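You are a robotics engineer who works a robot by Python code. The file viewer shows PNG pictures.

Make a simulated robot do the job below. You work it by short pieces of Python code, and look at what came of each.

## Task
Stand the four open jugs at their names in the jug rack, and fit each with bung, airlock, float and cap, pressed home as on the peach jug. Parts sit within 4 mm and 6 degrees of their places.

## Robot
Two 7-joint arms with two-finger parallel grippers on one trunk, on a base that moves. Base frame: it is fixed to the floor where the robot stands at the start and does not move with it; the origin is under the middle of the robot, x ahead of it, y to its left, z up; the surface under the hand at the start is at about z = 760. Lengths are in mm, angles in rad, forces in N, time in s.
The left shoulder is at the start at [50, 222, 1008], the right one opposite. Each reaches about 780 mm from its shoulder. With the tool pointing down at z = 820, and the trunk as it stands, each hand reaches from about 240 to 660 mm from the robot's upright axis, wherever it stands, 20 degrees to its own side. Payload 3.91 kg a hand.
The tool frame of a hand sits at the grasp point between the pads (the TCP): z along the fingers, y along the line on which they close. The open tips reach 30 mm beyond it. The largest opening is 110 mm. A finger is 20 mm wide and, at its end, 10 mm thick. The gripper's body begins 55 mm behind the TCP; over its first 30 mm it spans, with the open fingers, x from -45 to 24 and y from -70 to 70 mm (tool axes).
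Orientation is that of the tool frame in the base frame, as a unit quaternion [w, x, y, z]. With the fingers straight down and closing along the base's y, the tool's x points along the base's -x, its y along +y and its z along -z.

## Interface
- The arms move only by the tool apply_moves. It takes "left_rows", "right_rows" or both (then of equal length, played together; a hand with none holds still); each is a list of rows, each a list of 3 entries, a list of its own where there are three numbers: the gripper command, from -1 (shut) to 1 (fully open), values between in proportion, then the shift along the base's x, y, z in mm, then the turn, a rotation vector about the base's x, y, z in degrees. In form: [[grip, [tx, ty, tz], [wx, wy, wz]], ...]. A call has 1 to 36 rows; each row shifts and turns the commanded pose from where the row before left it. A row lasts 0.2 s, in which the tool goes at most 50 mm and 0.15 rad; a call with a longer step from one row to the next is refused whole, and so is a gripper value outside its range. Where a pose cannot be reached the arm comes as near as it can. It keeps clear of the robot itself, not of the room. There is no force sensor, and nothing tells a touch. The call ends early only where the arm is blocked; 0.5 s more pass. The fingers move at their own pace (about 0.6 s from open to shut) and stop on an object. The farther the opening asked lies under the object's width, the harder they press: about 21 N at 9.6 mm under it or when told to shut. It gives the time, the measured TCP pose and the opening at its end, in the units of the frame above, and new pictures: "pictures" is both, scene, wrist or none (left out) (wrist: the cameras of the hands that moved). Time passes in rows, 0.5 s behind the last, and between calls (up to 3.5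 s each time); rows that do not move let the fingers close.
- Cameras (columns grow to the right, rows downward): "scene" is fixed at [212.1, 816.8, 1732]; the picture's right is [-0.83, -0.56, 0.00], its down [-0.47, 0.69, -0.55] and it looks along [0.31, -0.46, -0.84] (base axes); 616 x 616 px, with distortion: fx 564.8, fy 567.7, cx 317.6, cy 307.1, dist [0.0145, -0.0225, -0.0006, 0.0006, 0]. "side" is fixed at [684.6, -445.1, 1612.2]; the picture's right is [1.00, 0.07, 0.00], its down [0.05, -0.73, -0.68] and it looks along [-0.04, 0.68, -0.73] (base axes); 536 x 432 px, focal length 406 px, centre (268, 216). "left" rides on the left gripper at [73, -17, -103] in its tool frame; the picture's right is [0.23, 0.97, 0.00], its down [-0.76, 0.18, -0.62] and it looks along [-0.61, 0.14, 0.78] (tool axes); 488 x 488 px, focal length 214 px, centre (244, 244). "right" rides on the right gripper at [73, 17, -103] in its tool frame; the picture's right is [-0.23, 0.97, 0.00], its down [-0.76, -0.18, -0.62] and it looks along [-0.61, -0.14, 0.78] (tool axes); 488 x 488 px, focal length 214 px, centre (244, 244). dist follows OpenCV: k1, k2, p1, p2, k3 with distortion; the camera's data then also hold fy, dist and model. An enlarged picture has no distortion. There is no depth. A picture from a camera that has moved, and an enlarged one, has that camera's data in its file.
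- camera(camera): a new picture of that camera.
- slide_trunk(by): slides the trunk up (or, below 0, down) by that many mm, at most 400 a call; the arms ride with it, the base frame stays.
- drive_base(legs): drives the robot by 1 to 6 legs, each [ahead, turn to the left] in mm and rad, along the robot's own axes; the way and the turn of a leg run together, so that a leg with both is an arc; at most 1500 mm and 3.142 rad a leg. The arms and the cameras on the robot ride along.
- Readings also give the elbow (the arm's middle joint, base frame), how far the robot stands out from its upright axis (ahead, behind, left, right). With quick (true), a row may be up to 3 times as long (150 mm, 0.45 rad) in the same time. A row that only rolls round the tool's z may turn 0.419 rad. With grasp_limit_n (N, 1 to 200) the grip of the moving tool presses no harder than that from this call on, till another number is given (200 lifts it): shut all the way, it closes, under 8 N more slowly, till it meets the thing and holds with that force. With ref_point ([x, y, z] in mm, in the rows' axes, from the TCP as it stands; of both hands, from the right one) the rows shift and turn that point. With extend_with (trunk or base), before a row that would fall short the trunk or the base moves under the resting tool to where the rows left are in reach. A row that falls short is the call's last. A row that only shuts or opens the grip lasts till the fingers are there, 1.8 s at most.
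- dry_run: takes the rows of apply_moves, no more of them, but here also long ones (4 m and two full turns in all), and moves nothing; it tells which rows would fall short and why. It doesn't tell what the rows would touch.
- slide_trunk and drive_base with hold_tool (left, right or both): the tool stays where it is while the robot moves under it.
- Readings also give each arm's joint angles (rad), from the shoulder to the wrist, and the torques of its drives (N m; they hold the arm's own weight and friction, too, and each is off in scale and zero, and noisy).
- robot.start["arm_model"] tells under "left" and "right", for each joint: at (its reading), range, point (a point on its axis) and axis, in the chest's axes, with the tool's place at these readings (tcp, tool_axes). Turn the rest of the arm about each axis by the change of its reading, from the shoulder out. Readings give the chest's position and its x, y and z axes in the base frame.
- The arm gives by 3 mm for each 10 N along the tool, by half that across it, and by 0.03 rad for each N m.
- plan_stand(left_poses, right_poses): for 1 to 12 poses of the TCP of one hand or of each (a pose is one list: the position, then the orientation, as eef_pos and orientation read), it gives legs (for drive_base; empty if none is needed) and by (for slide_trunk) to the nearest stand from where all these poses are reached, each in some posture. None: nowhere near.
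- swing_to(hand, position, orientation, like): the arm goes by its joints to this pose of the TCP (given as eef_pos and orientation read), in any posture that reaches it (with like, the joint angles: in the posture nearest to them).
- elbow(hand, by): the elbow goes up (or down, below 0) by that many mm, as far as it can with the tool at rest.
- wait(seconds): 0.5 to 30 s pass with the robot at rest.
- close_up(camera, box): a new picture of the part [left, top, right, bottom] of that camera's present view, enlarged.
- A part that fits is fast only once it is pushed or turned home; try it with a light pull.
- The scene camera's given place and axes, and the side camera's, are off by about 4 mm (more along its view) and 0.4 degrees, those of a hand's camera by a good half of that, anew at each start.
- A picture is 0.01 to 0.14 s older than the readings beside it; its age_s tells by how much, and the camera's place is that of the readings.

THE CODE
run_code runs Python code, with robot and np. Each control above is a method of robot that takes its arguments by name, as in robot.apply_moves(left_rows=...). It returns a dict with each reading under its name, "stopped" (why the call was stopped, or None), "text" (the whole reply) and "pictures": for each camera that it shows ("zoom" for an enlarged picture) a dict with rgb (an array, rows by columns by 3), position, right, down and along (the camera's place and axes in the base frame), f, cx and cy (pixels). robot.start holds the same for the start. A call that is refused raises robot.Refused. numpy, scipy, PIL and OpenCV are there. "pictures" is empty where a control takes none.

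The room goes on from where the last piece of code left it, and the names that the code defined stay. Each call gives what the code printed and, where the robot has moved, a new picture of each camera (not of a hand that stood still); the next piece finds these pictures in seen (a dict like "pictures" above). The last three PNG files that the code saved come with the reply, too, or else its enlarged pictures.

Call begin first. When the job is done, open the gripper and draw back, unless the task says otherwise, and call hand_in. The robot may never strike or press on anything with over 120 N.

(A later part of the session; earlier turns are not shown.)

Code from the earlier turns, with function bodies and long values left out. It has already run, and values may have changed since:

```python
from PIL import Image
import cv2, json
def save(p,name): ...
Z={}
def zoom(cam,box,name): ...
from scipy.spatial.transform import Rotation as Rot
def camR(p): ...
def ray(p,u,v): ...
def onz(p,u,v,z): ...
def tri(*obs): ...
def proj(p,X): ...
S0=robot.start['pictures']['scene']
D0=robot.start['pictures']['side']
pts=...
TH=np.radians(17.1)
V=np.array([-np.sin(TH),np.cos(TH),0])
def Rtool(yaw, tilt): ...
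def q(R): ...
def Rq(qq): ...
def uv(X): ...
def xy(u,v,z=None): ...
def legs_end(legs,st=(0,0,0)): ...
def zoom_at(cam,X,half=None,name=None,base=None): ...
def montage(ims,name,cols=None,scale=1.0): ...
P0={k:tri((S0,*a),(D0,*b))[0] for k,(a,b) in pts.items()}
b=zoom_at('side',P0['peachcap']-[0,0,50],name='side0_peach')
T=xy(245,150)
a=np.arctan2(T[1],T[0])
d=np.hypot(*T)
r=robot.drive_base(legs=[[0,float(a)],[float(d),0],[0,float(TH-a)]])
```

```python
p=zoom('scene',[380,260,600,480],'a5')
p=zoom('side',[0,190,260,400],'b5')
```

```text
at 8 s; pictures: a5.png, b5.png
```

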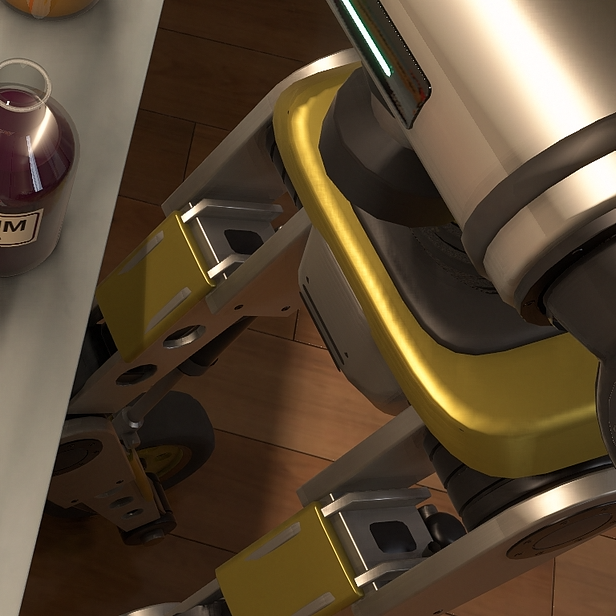

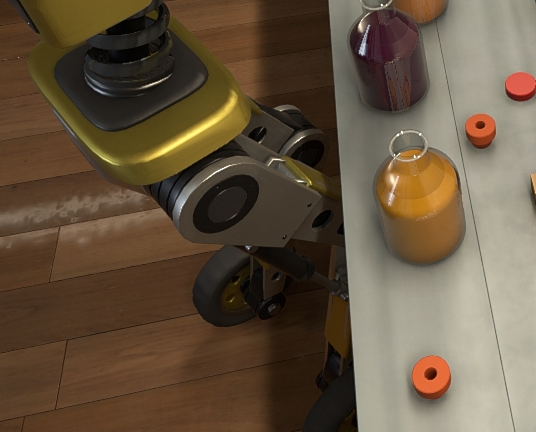

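```python
import time
cmd={};grip={'left':1.0,'right':1.0};LOG=[];last={}
def sync(r,hands=('left','right')):
    for h in hands: cmd[h]=[np.array(r[h+'_eef_pos'],float),Rq(r[h+'_orientation'])]
    last.update(r)
def g_of(mm): return float(np.clip(mm/55-1,-1,1))
def mkrows(p0,R0,p1,R1,g,step=40.,astep=0.13,ease=True):
    dp=np.asarray(p1,float)-p0;dw=(R1*R0.inv()).as_rotvec()
    n=max(1,int(np.ceil(max(np.linalg.norm(dp)/step,np.linalg.norm(dw)/astep)-1e-9)))
    w=np.ones(n)
    if ease and n>=2: w=np.r_[0.5,np.ones(n-1),0.5] 
    w=w/w.sum()
    return [[g,[float(x) for x in dp*k],[float(x) for x in np.degrees(dw)*k]] for k in w]
def send(h,rows,**kw):
    r=None
    for i in range(0,len(rows),36):
        part=rows[i:i+36]
        r=robot.apply_moves(**{h+'_rows':part},**kw);last.update(r)
        if r['stopped']:
            print('STOPPED',h,r['stopped']);sync(r,[h]);grip[h]=part[-1][0]
            raise RuntimeError('stopped: '+str(r['stopped'])+' at '+str(uv(r[h+'_eef_pos'])))
        for g,t,w in part:
            cmd[h][0]=cmd[h][0]+np.array(t);cmd[h][1]=Rot.from_rotvec(np.radians(w))*cmd[h][1];grip[h]=g
    e=np.array(r[h+'_eef_pos'])-cmd[h][0];er=np.degrees((Rq(r[h+'_orientation'])*cmd[h][1].inv()).as_rotvec())
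    LOG.append((h,cmd[h][0].copy(),e,er))
    return r
def path(h,wps,g=None,**kw):
    p,R=cmd[h];rows=[]
    g=grip[h] if g is None else g
    for w in wps:
        p1=p if w[0] is None else np.asarray(w[0],float);R1=R if len(w)<2 or w[1] is None else w[1]
        rows+=mkrows(p,R,p1,R1,g,**kw);p,R=p1,R1
    return rows
def go(h,*wps,g=None,step=40.,astep=0.13,verbose=True,check=True,**kw):
    rows=path(h,wps,g,step=step,astep=astep)
    if check:
        t=dry(h,*wps)
        if 'short' in t.lower() and 'no row' not in t.lower(): raise RuntimeError('dry: '+t)
    r=send(h,rows,**kw)
    if verbose: rep(h)
    return r
def dry(h,*wps):
    rows=path(h,wps,None,step=5000.,astep=7.,ease=False)
    return robot.dry_run(**{h+'_rows':rows})['text']
def rep(h):
    r=last;print(h,'cmd',uv(cmd[h][0]),'err',uv(LOG[-1][2]),'rot',np.round(LOG[-1][3],2).tolist(),'open',r[h+'_opening'],'elbow',uv(r[h+'_elbow']),'chestz',r['chest position'][2],'q',np.round(r[h+'_joint angles'],2).tolist())
def RT(yaw,tilt=0): return Rtool(17.1+yaw,tilt)   # yaw relative to the table's depth direction
r=robot.drive_base(legs=[[-40,0]]);sync(r);print(r['text'])
print(uv(cmd['left'][0]))
print(dry('left',(xy(250,660,1000),RT(-30,20)),(xy(250,600,650),RT(-55,45))))
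```

```text
clock: 9.5
left_eef_pos: [20.3, 715.4, 1178.8]
left_orientation: [0.0, -0.422, 0.907, 0.0]
left_opening: 109.9
left_joint angles: [0.195, 1.955, 0.202, 1.735, 2.032, -1.885, 0.239]
left_joint torques: [6.01, 13.34, 6.47, -2.93, -0.05, -0.23, 0.05]
left_elbow: [-186.8, 541.6, 1272.3]
right_eef_pos: [412.8, 500.1, 1262.3]
right_orientation: [0.0, -0.423, 0.906, 0.0]
right_opening: 110.1
right_joint angles: [2.142, 0.072, -1.354, 1.126, 2.021, -2.014, 1.222]
right_joint torques: [14.71, 1.24, 3.42, -2.66, -0.11, 0.2, -0.2]
right_elbow: [525.2, 269.6, 1321.6]
trunk travel left (down, up): [-397.0, 85.0]
robot x, y, heading: [162.8, 184.7, 0.869]
stands out: [448.0, 293.0, 562.0, 293.0]
chest position: [162.0, 185.4, 1155.6]
chest axes: [[0.6441, 0.765, 0.0006], [-0.765, 0.6441, 0.0], [-0.0004, -0.0005, 1.0]]
[ 229.8  677.8 1178.8]
every row is in reach
at 10 s; pictures: scene, right, left, side
```

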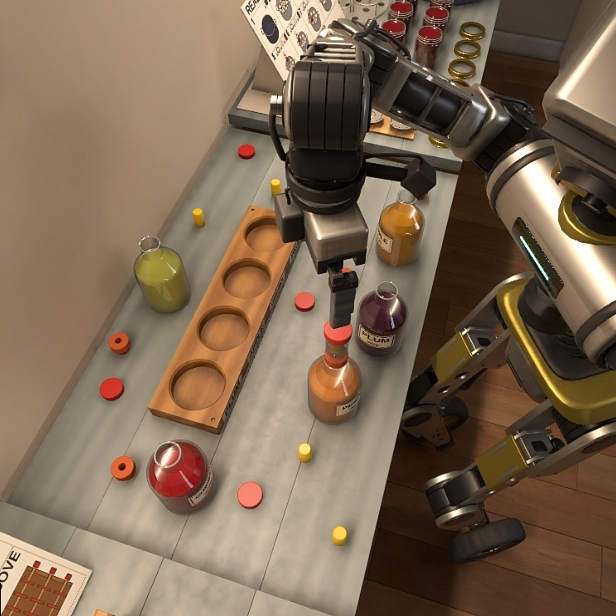

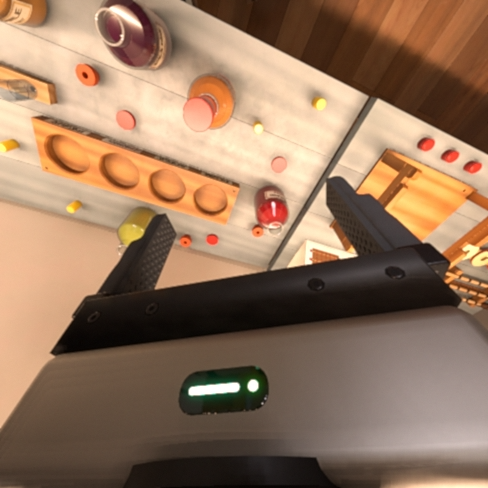

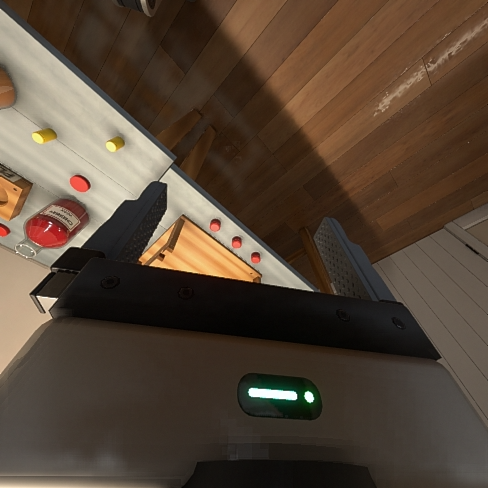

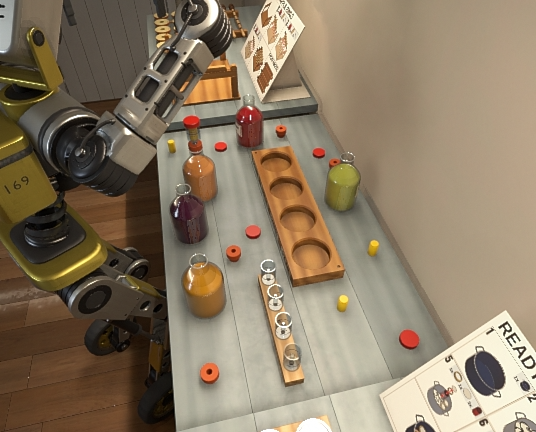

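```python
go('left',(xy(230,660,1000),RT(-30,20)),(xy(230,600,680),RT(-65,40)))
p=robot.camera(camera='left')['pictures']['left']
p1=zoom('left',[0,0,300,300],'a6');p2=zoom('left',[150,0,450,300],'b6')
```

```text
left cmd [230. 600. 680.] err [-0.4 -0.1 -0.2] rot [-0.05, -0.02, 0.06] open 109.9 elbow [  31.6  607.5 1053. ] chestz 1153.5 q [0.53, 1.23, -1.44, 1.27, 2.38, -0.96, -2.3]
at 14 s; pictures: scene, left, side, a6.png, b6.png
```

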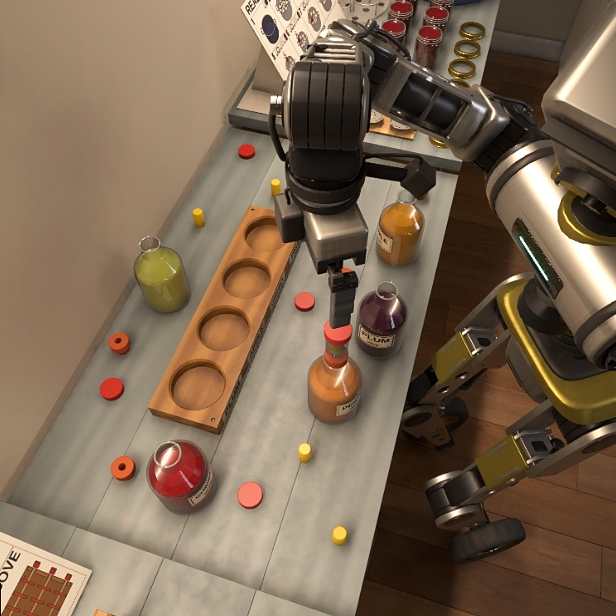

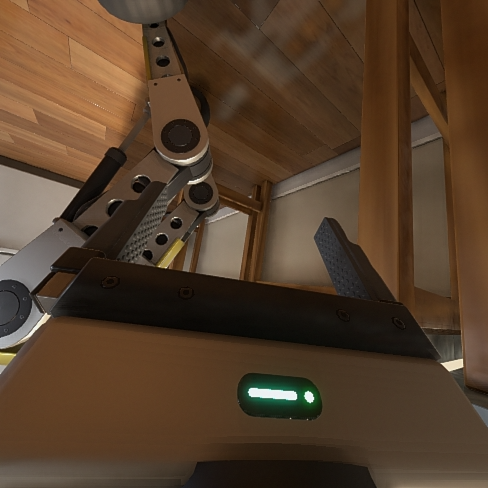

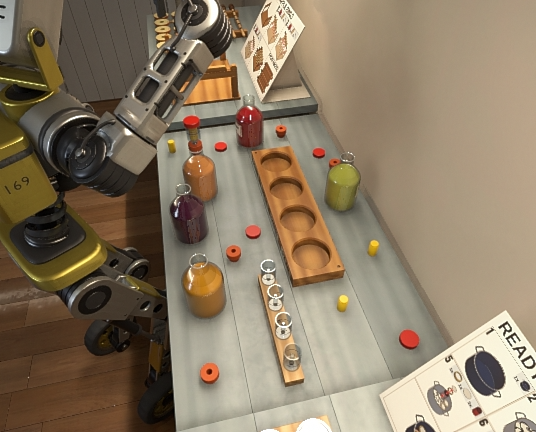

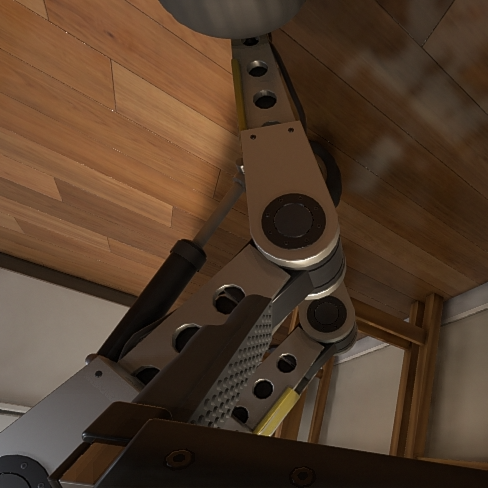

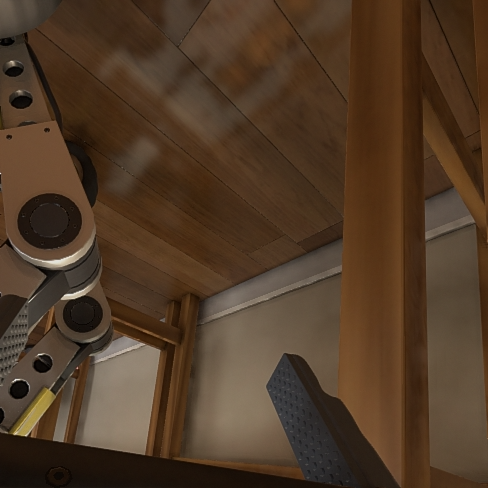

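```python
go('left',(xy(290,600,690),RT(-80,85)))
p=robot.camera(camera='left')['pictures']['left'];PL=p
montage([np.rot90(p['rgb'],2)],'a7.png',scale=2)
```

```text
Traceback (most recent call last):
  File "code13", line 2, in <module>
    go('left',(xy(290,600,690),RT(-80,85)))
    ~~^^^^^^^^^^^^^^^^^^^^^^^^^^^^^^^^^^^^^
  File "code11", line 40, in go
    if 'short' in t.lower() and 'no row' not in t.lower(): raise RuntimeError('dry: '+t)
                                                           ^^^^^^^^^^^^^^^^^^^^^^^^^^^^^
RuntimeError: dry: left hand would fall short: row 1 (row 1: the arm is stretched; short by 24.0 mm and 0.332 rad; the last pose is in reach with the trunk moved by -200.0 mm; with extend_with the robot looks for a place from which the rows are in reach)
at 14 s; pictures: scene, side
```

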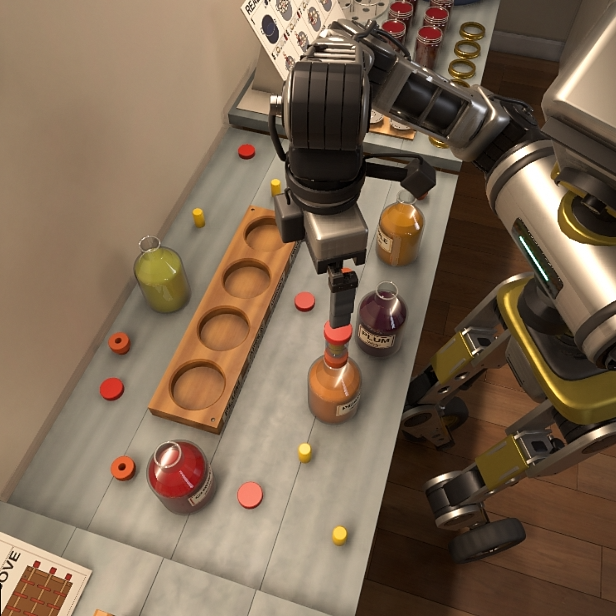

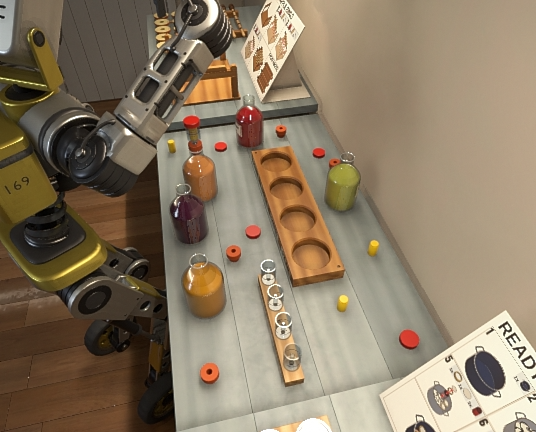

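```python
for tgt in [(xy(280,540,800),RT(-70,70)),(xy(280,560,820),RT(-65,65)),(xy(270,560,800),RT(-65,60))]:
    t=dry('left',tgt);print(t)
    if 'every row' in t:
        go('left',tgt);break
p=robot.camera(camera='left')['pictures']['left'];PL=p
montage([np.rot90(p['rgb'],2)],'a7.png',scale=2)
```

```text
every row is in reach
left cmd [280. 540. 800.] err [-1.7  0.1  0.7] rot [0.25, 0.08, -0.17] open 109.9 elbow [  31.7  613.  1067.1] chestz 1156.5 q [0.58, 1.26, -1.34, 1.4, 2.66, -1.36, -2.3]
at 16 s; pictures: scene, left, side, a7.png
```

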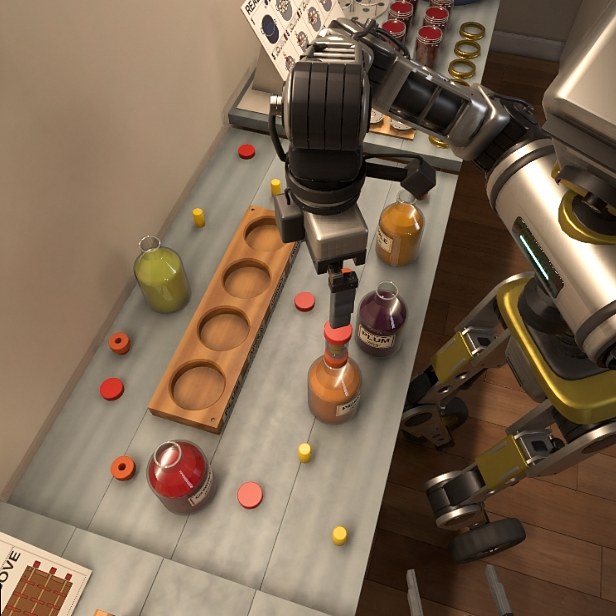

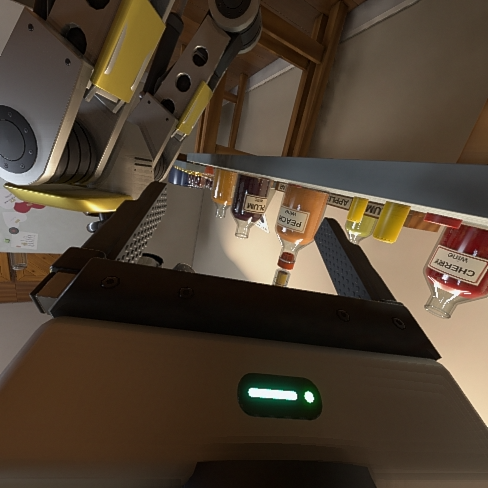

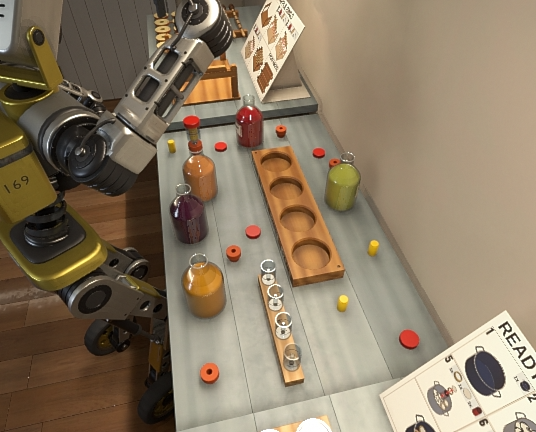

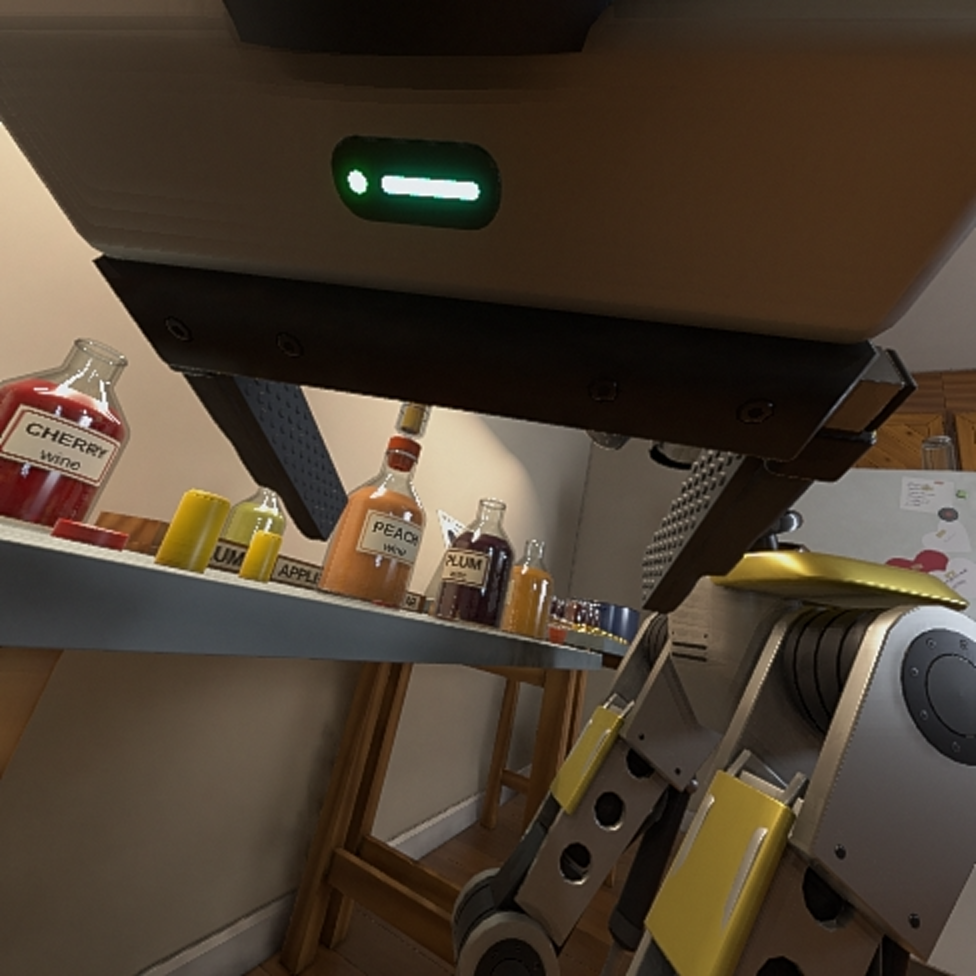

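```python
go('left',(xy(240,600,900),RT(-50,40)),(xy(250,600,1130),RT(0,0)),(xy(420,560,1150),RT(20,0)))
r=robot.drive_base(legs=[[0,float(TH-last['robot x, y, heading'][2])]]);sync(r);print(r['text']);print(uv(r['robot x, y, heading'][:2]))
AM=robot.start['arm_model']
def fk_all(h,qq):
    m=AM[h];R=np.eye(3);t=np.zeros(3);P=[]
    for i in range(7):
        p=np.array(m['point'][i]);a=np.array(m['axis'][i]);a=a/np.linalg.norm(a)
        P.append(R@p+t)
        Ri=Rot.from_rotvec(a*(qq[i]-m['at'][i])).as_matrix()
        t=R@(p-Ri@p)+t;R=R@Ri
    return R@np.array(m['tcp'])+t,R@np.array(m['tool_axes']).T,np.array(P)
for e in [0.035,0.2,0.4,0.6,1.0,2.5]:
    qq=list(AM['left']['at']);qq[3]=e
    P=fk_all('left',qq)[2];print(e,np.linalg.norm(P[5]-P[1]))
```

```text
left cmd [ 420.  560. 1150.] err [-2.5  0.3  0.3] rot [0.22, 0.07, -0.12] open 109.9 elbow [ 132.8  561.9 1358.5] chestz 1155.9 q [-0.46, 2.43, 0.69, 1.76, 2.31, -1.47, 0.41]
clock: 22.9
left_eef_pos: [474.9, 545.8, 1151.1]
left_orientation: [0.001, -0.039, 0.999, 0.002]
left_opening: 109.9
left_joint angles: [-0.463, 2.429, 0.684, 1.758, 2.307, -1.47, 0.412]
left_joint torques: [9.88, 4.71, 5.72, -4.01, -0.08, -0.16, 0.09]
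left_elbow: [201.4, 624.2, 1357.0]
right_eef_pos: [542.3, 317.7, 1261.7]
right_orientation: [0.0, -0.151, 0.989, -0.001]
right_opening: 110.1
right_joint angles: [2.142, 0.07, -1.353, 1.126, 2.021, -2.016, 1.223]
right_joint torques: [15.02, 1.14, 3.17, -3.3, -0.18, 0.06, -0.16]
right_elbow: [514.8, 62.5, 1319.8]
trunk travel left (down, up): [-397.0, 86.0]
robot x, y, heading: [163.2, 187.9, 0.301]
stands out: [456.0, 293.0, 482.0, 293.0]
chest position: [160.7, 185.2, 1155.9]
chest axes: [[0.9542, 0.2992, 0.0002], [-0.2992, 0.9542, -0.0004], [-0.0003, 0.0003, 1.0]]
[211.2 131.6]
0.035 586.2765416719833
0.2 586.7297301465021
0.4 581.9313878250196
0.6 571.3201917786361
1.0 533.1407851097299
2.5 222.76586205898053
at 23 s; pictures: scene, right, left, side
```

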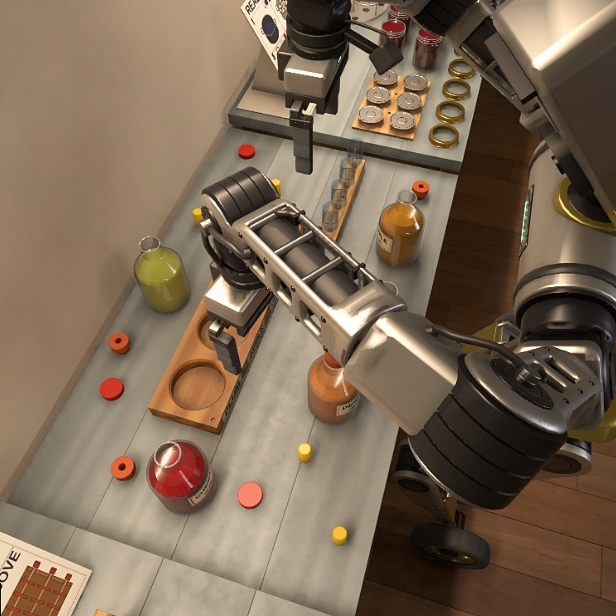

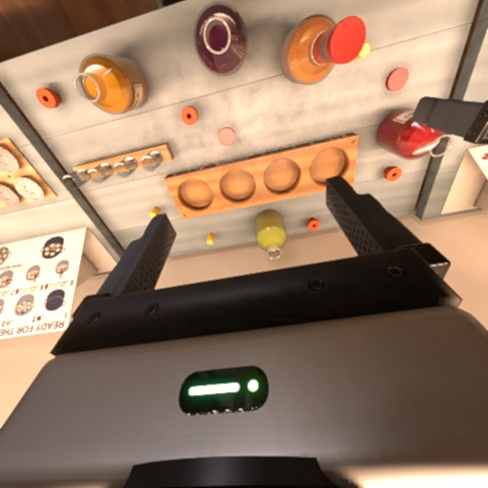

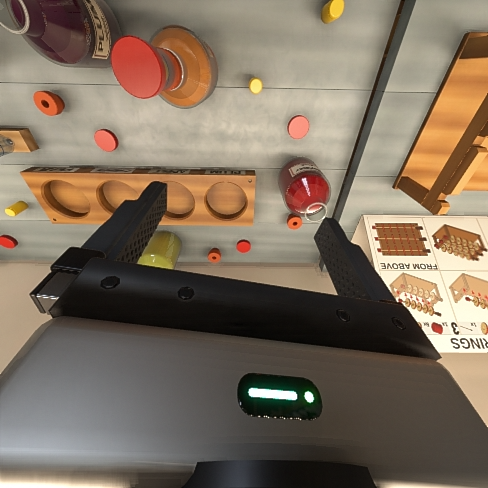

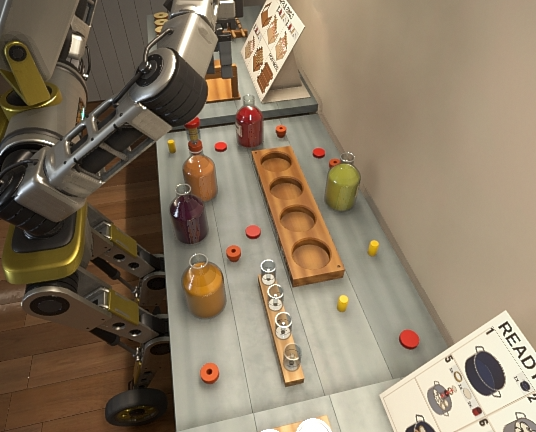

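```python
p=zoom('side',[0,225,210,394],'a8')
def onv(p,a,b,v):
    o,d=ray(p,a,b);t=(v-o@V)/(d@V);return uv(o+d*t)
im=p['rgb'].copy()
for u_ in range(200,460,50):
    for z_ in [600,650,700,720,760]:
        c=proj(p,xy(u_,-30,z_))[0];cv2.circle(im,(int(c[0]),int(c[1])),2,(0,255,0) if z_!=720 else (255,0,0),-1)
montage([im],'a8.png',scale=2)
```

```text
at 23 s; pictures: a8.png
```

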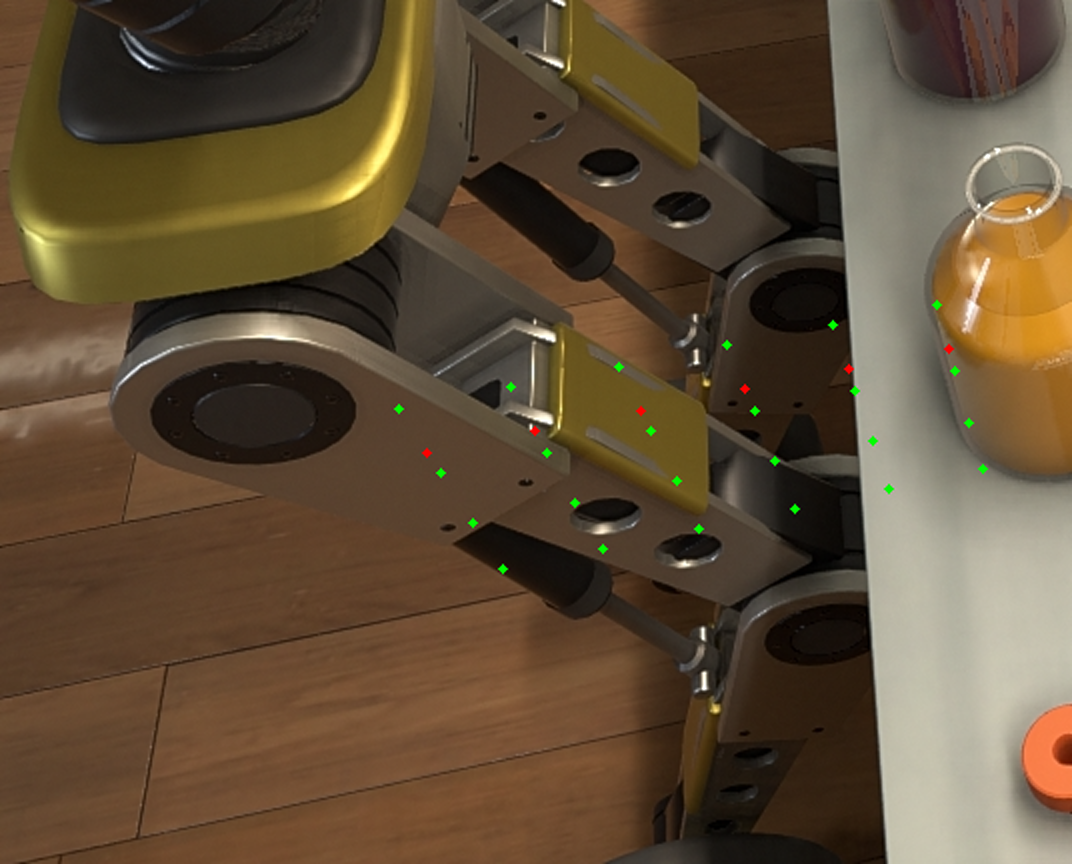

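```python
r=robot.drive_base(legs=[[45,0]]);sync(r);print(r['stopped'],uv(r['robot x, y, heading'][:2]),r['robot x, y, heading'])
go('right',(xy(640,-60,1120),RT(0,0)))
go('left',(xy(640,420,1120),RT(0,0)))
```

```text
None [253.2 130.1] [203.8, 198.8, 0.306]
right cmd [ 640.  -60. 1120.] err [0.4 0.2 1.9] rot [0.13, -0.1, 0.26] open 110.1 elbow [ 494.7 -300.  1250.1] chestz 1154.7 q [2.06, 0.85, -1.63, 1.91, 1.98, -1.75, 1.09]
left cmd [ 640.  420. 1120.] err [ 1.3 -0.7  1. ] rot [-0.26, 0.19, -0.08] open 109.9 elbow [ 397.7  571.2 1332.5] chestz 1154.3 q [-0.42, 2.27, 0.61, 1.87, 2.2, -1.47, 0.62]
at 27 s; pictures: scene, right, left, side
```

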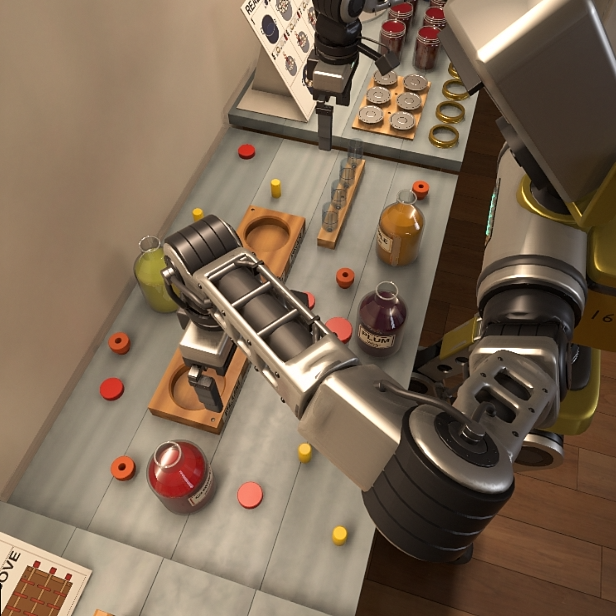

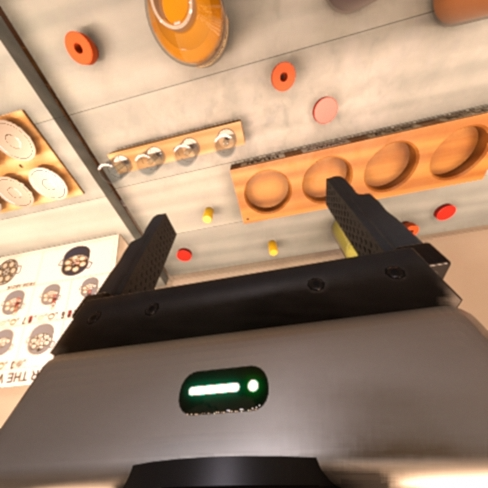

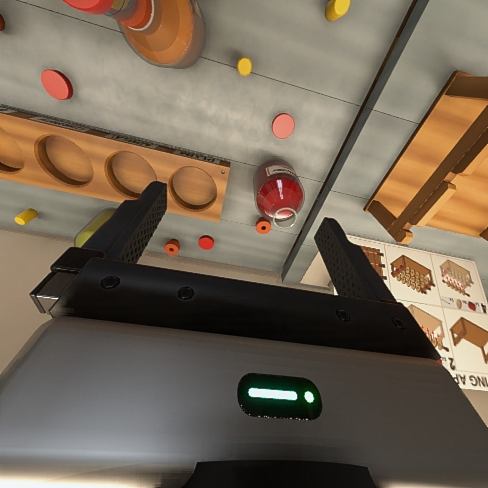

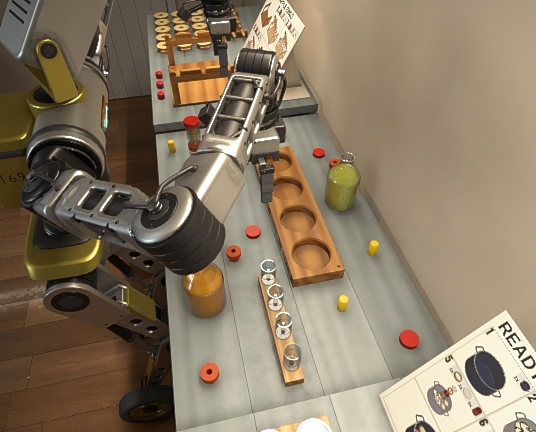

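```python
VIEWS=[]
FE=['cap1','cap2','cap3','cap4','bung1','bung2','bung3','bung4','fl1','fl2','fl3','fl4','peachcap']
def hand_zoom(h,p,X,rad=32):
    c=(np.asarray(X,float)-p['position'])@camR(p).T
    if c[2]<20: return None
    px=proj(p,X)[0]
    k=np.linalg.norm(c)/c[2]
    hw=max(41,int(p['f']*rad/c[2]*k))
    if not(8<px[0]<480 and 8<px[1]<300): return None
    hw=min(hw,240)
    return zoom_at(h,X,half=hw,base=p)
def snap(h,names=FE):
    r=robot.camera(camera=h);p=r['pictures'][h]
    v=dict(h=h,cmd=(cmd[h][0].copy(),cmd[h][1]),read=(np.array(last[h+'_eef_pos']),Rq(last[h+'_orientation'])),p=p,z={},q=last[h+'_joint angles'])
    for k in names:
        z=hand_zoom(h,p,P0[k]-[0,0,8],rad=36)
        if z is not None: v['z'][k]=z
    VIEWS.append(v);return v
v=snap('left');print(list(v['z']),v['p']['position'],[z['position'] for z in v['z'].values()][:2])
v2=snap('right');print(list(v2['z']))
montage(list(v['z'].values())+list(v2['z'].values()),'m1.png',cols=6,scale=0.6)
print(robot.camera(camera='left').keys())
```

```text
['cap1', 'cap2', 'cap3', 'bung1', 'bung2', 'fl1', 'fl2', 'fl3'] [ 424.   552.5 1226.1] [array([ 424. ,  552.5, 1226.1]), array([ 424. ,  552.5, 1226.1])]
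['cap2', 'cap3', 'cap4', 'bung2', 'bung3', 'bung4', 'fl3', 'fl4']
dict_keys(['stopped', 'text', 'taken', 'pictures'])
at 27 s; pictures: m1.png
```

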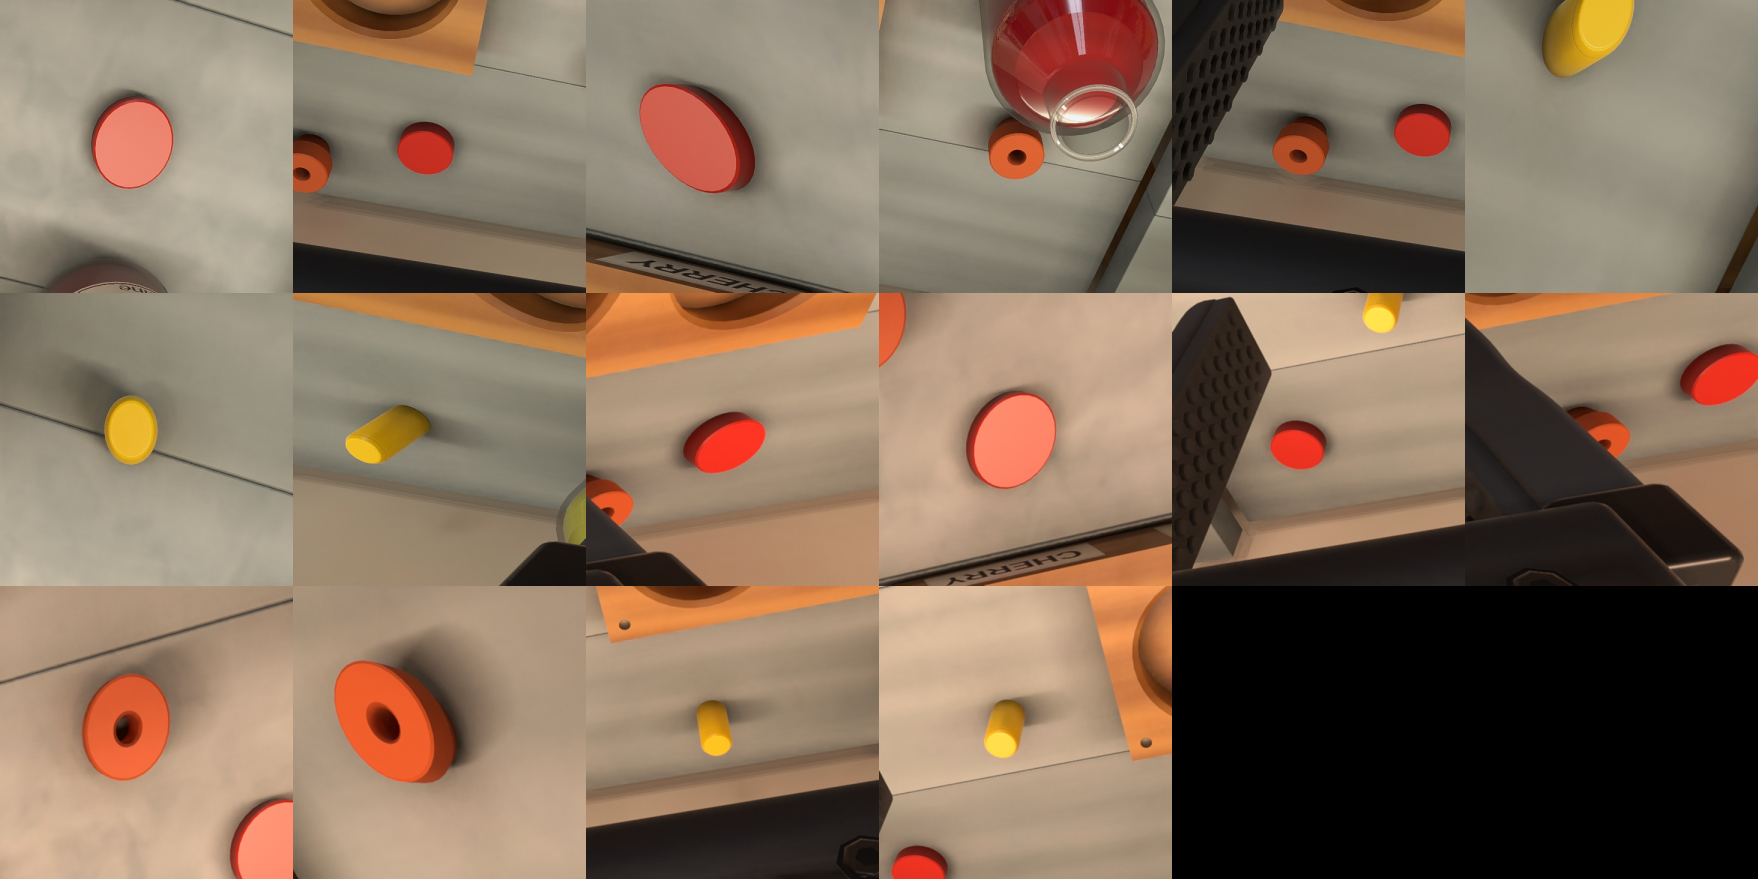

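```python
def RTr(yaw,tilt=0,roll=0): return RT(yaw,tilt)*Rot.from_euler('x',roll,degrees=True)
def tour(h,poses):
    for u,v,z,yw,t,ro in poses:
        tgt=(xy(u,v,z),RTr(yw,t,ro))
        tx=dry(h,tgt)
        if 'every row' not in tx: print('skip',(u,v,z,yw,t,ro),tx[:150]);continue
        go(h,tgt,check=False);snap(h)
go('right',(xy(600,-200,1120),RT(0,0)));snap('right')
tour('left',[(720,420,1090,-50,0,0),(720,480,1090,-90,0,0),(720,520,1040,-30,-10,0),(740,440,1090,0,-25,0),(700,470,1100,-30,22,0),(720,430,1090,0,0,25),(720,430,1090,0,0,-25),(720,350,1090,45,0,0),(680,350,1100,85,0,0),(680,520,1020,0,0,0),(600,540,1120,0,0,0)])
```

```text
right cmd [ 600. -200. 1120.] err [ 0.  -0.4  2.7] rot [0.13, -0.1, 0.26] open 110.1 elbow [ 397.  -370.8 1201.3] chestz 1153.6 q [2.09, 1.3, -1.6, 2.0, 1.91, -1.93, 0.76]
left cmd [ 720.  420. 1090.] err [1.7 1.2 1.3] rot [-0.19, 0.17, 0.02] open 109.9 elbow [ 466.2  550.  1306.7] chestz 1153.6 q [-0.75, 2.37, 0.78, 1.57, 2.13, -1.44, -0.34]
left cmd [ 720.  480. 1090.] err [0.5 1.3 2.2] rot [-0.05, 0.32, -0.11] open 109.9 elbow [ 451.2  577.3 1286.2] chestz 1153.6 q [-0.78, 2.24, 0.82, 1.5, 2.04, -1.53, -1.17]
left cmd [ 720.  520. 1040.] err [-0.4 -0.1  1.7] rot [0.14, 0.03, -0.02] open 109.9 elbow [ 469.7  563.  1280.6] chestz 1153.3 q [-0.85, 2.32, 0.65, 1.39, 2.06, -1.52, -0.24]
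left cmd [ 740.  440. 1090.] err [ 0.1 -0.1  1.7] rot [-0.2, 0.09, 0.14] open 109.9 elbow [ 541.7  502.3 1260.1] chestz 1156.7 q [-1.12, 2.56, 1.02, 0.97, 2.17, -1.98, 0.3]
left cmd [ 700.  470. 1100.] err [0.5 0.  0.1] rot [0.24, -0.08, 0.19] open 109.9 elbow [ 379.3  630.6 1231.5] chestz 1155.8 q [-0.71, 1.89, 0.95, 1.84, 1.86, -1.32, 0.0]
left cmd [ 720.  430. 1090.] err [-1.2 -0.3  1.3] rot [-0.14, 0.16, 0.18] open 109.9 elbow [ 442.   597.1 1254.7] chestz 1155.6 q [-0.9, 2.13, 0.96, 1.49, 2.32, -1.43, 0.34]
left cmd [ 720.  430. 1090.] err [-0.4 -0.5  1. ] rot [-0.04, -0.44, 0.25] open 109.9 elbow [ 489.7  516.  1314.2] chestz 1153.9 q [-0.81, 2.5, 0.83, 1.63, 1.83, -1.63, 0.73]
left cmd [ 720.  350. 1090.] err [-0.  -0.2  0.9] rot [-0.16, 0.04, 0.16] open 109.9 elbow [ 490.7  522.1 1312.4] chestz 1153.9 q [-0.82, 2.49, 0.89, 1.6, 2.15, -1.42, 1.48]
left cmd [ 680.  350. 1100.] err [ 0.5 -2.1 -0.2] rot [0.12, -0.39, -0.33] open 109.9 elbow [ 463.8  536.  1325.3] chestz 1154.7 q [-0.7, 2.43, 0.86, 1.78, 2.16, -1.4, 2.26]
left cmd [ 680.  520. 1020.] err [-2.   1.1  0.9] rot [-0.24, 0.08, 0.15] open 109.9 elbow [ 409.9  620.6 1231.1] chestz 1154.1 q [-0.84, 1.98, 0.82, 1.7, 1.84, -1.48, 0.42]
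left cmd [ 600.  540. 1120.] err [-2.5  0.5 -0.2] rot [-0.1, -0.13, 0.26] open 109.9 elbow [ 347.5  644.4 1210.3] chestz 1154.1 q [-0.47, 1.76, 0.88, 1.85, 1.87, -1.9, 0.46]
at 51 s; pictures: scene, right, left, side, 269_zoom.png, 270_zoom.png, 271_zoom.png
```

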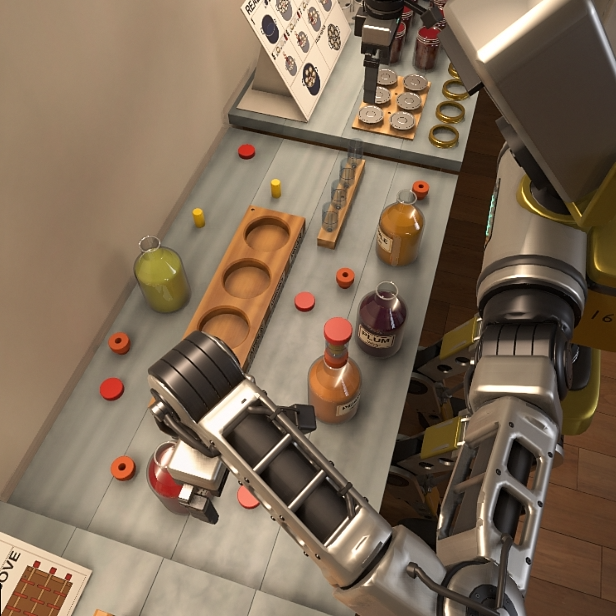

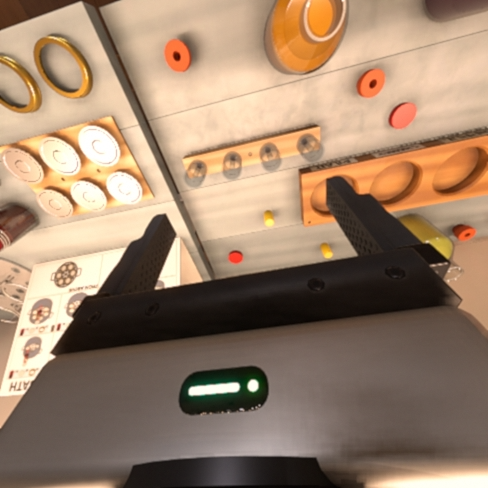

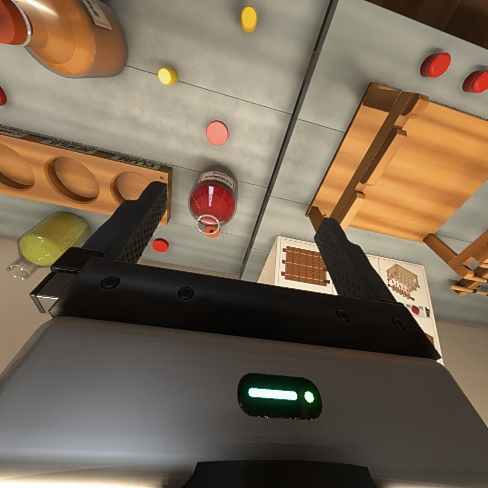

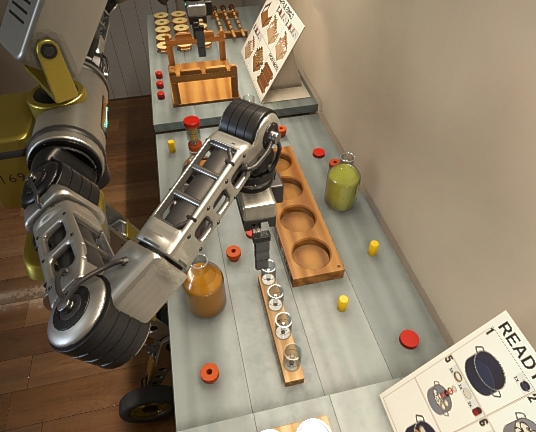

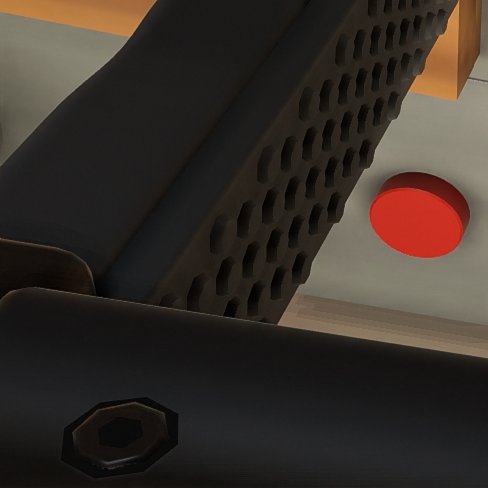

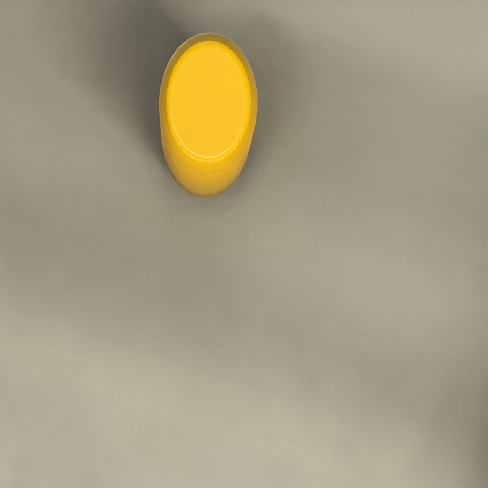

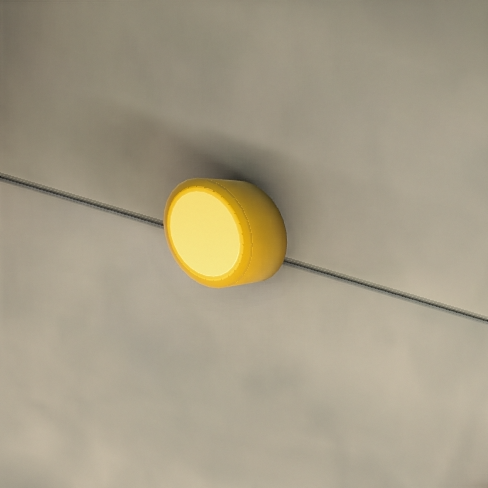

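```python
tour('right',[(700,-130,1060,50,0,0),(720,-180,1040,90,0,0),(720,-200,1000,30,-10,0),(740,-120,1040,0,-25,0),(680,-170,1080,30,22,0),(700,-130,1060,0,0,25),(700,-130,1060,0,0,-25),(700,-40,1060,-45,0,0),(680,-20,1070,-85,0,0),(680,-200,980,0,0,0),(660,20,1050,0,0,0),(600,-220,1120,0,0,0)])
montage([VIEWS[-2]['p'],VIEWS[-3]['p']],'m1.png')
```

```text
right cmd [ 700. -130. 1060.] err [-0.6  1.8 -0.7] rot [-0.06, 0.1, 0.06] open 110.1 elbow [ 486.4 -322.6 1213.7] chestz 1153.7 q [1.91, 0.95, -1.7, 1.74, 1.79, -1.68, -0.07]
right cmd [ 720. -180. 1040.] err [-0.5 -0.4  1.3] rot [0.11, 0.34, -0.11] open 110.1 elbow [ 478.7 -330.6 1198.1] chestz 1154.4 q [1.84, 1.01, -1.69, 1.63, 1.73, -1.67, -0.94]
right cmd [ 720. -200. 1000.] err [-0.2 -0.4  0.5] rot [0.18, 0.33, -0.28] open 110.1 elbow [ 495.6 -321.  1191.6] chestz 1153.9 q [1.78, 0.94, -1.77, 1.51, 1.71, -1.73, 0.04]
right cmd [ 740. -120. 1040.] err [0.2 2.  1.8] rot [-0.03, -0.02, -0.25] open 110.1 elbow [ 559.7 -238.5 1214.3] chestz 1154.3 q [1.83, 0.58, -1.85, 1.11, 2.04, -1.92, 0.54]
right cmd [ 680. -170. 1080.] err [0.3 1.  1.1] rot [0.2, -0.17, -0.13] open 110.1 elbow [ 395.2 -376.6 1188.6] chestz 1153.9 q [1.99, 1.32, -1.69, 2.01, 1.72, -1.41, 0.19]
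right cmd [ 700. -130. 1060.] err [0.5 1.6 0.1] rot [-0.0, -0.05, 0.23] open 110.1 elbow [ 519.6 -271.6 1254.4] chestz 1154.1 q [2.04, 0.72, -1.93, 1.76, 1.65, -1.83, 0.94]
right cmd [ 700. -130. 1060.] err [1.  1.  1.2] rot [0.14, -0.13, 0.07] open 110.1 elbow [ 452.3 -350.2 1196.7] chestz 1155.8 q [1.86, 1.11, -1.7, 1.69, 2.08, -1.44, 0.57]
right cmd [ 700.  -40. 1060.] err [-0.1  1.3  0.5] rot [-0.42, -0.25, -0.01] open 110.1 elbow [ 527.5 -266.3 1254.8] chestz 1154.5 q [2.02, 0.7, -1.85, 1.73, 1.9, -1.54, 1.77]
right cmd [ 680.  -20. 1070.] err [-0.3  1.   1.4] rot [-0.03, -0.25, 0.07] open 110.1 elbow [ 519.5 -260.1 1274.9] chestz 1154.8 q [2.12, 0.66, -1.92, 1.8, 1.98, -1.49, 2.53]
right cmd [ 680. -200.  980.] err [-0.4  1.3 -0.3] rot [0.47, -0.05, -0.19] open 110.1 elbow [ 437.9 -356.1 1196.2] chestz 1152.1 q [1.95, 1.15, -1.99, 1.83, 1.7, -1.46, 0.64]
right cmd [ 660.   20. 1050.] err [2.  0.2 1.3] rot [0.24, -0.08, 0.15] open 110.1 elbow [ 542.  -240.4 1259. ] chestz 1152.5 q [2.01, 0.59, -1.82, 1.86, 1.92, -1.48, 1.21]
right cmd [ 600. -220. 1120.] err [ 0.6  1.1 -0.5] rot [0.49, -0.16, 0.26] open 110.1 elbow [ 379.8 -374.3 1206.2] chestz 1154.6 q [2.24, 1.33, -1.78, 1.98, 1.9, -1.91, 0.68]
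at 76 s; pictures: scene, right, side, m1.png
```

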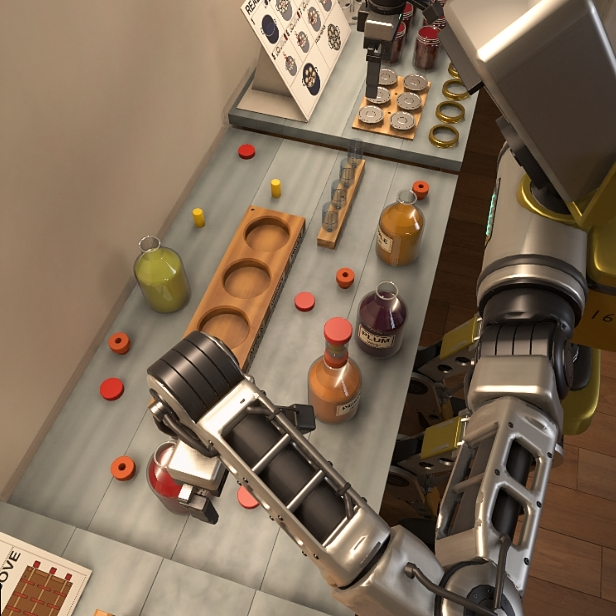

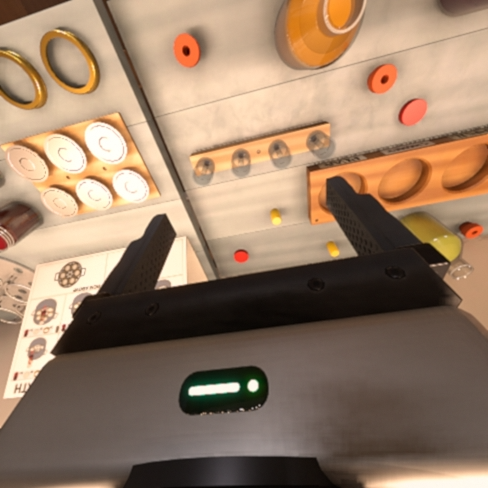

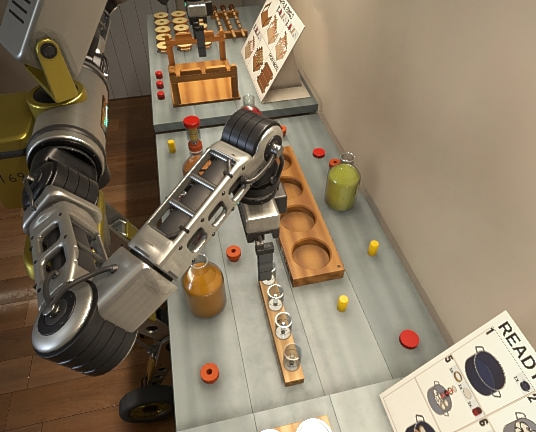

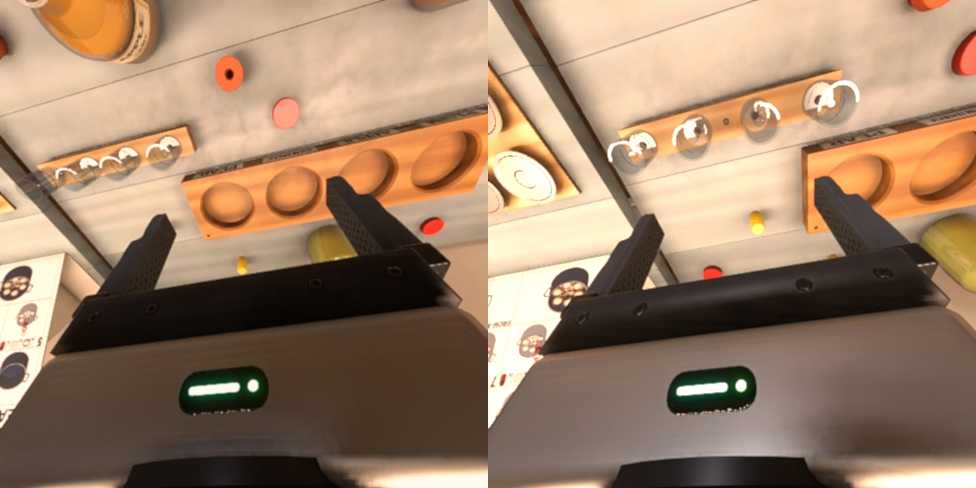

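```python
from skimage import measure
```

```text
Traceback (most recent call last):
  File "code21", line 2, in <module>
    from skimage import measure
ModuleNotFoundError: No module named 'skimage'
at 76 s; pictures: none, as the robot has not moved
```

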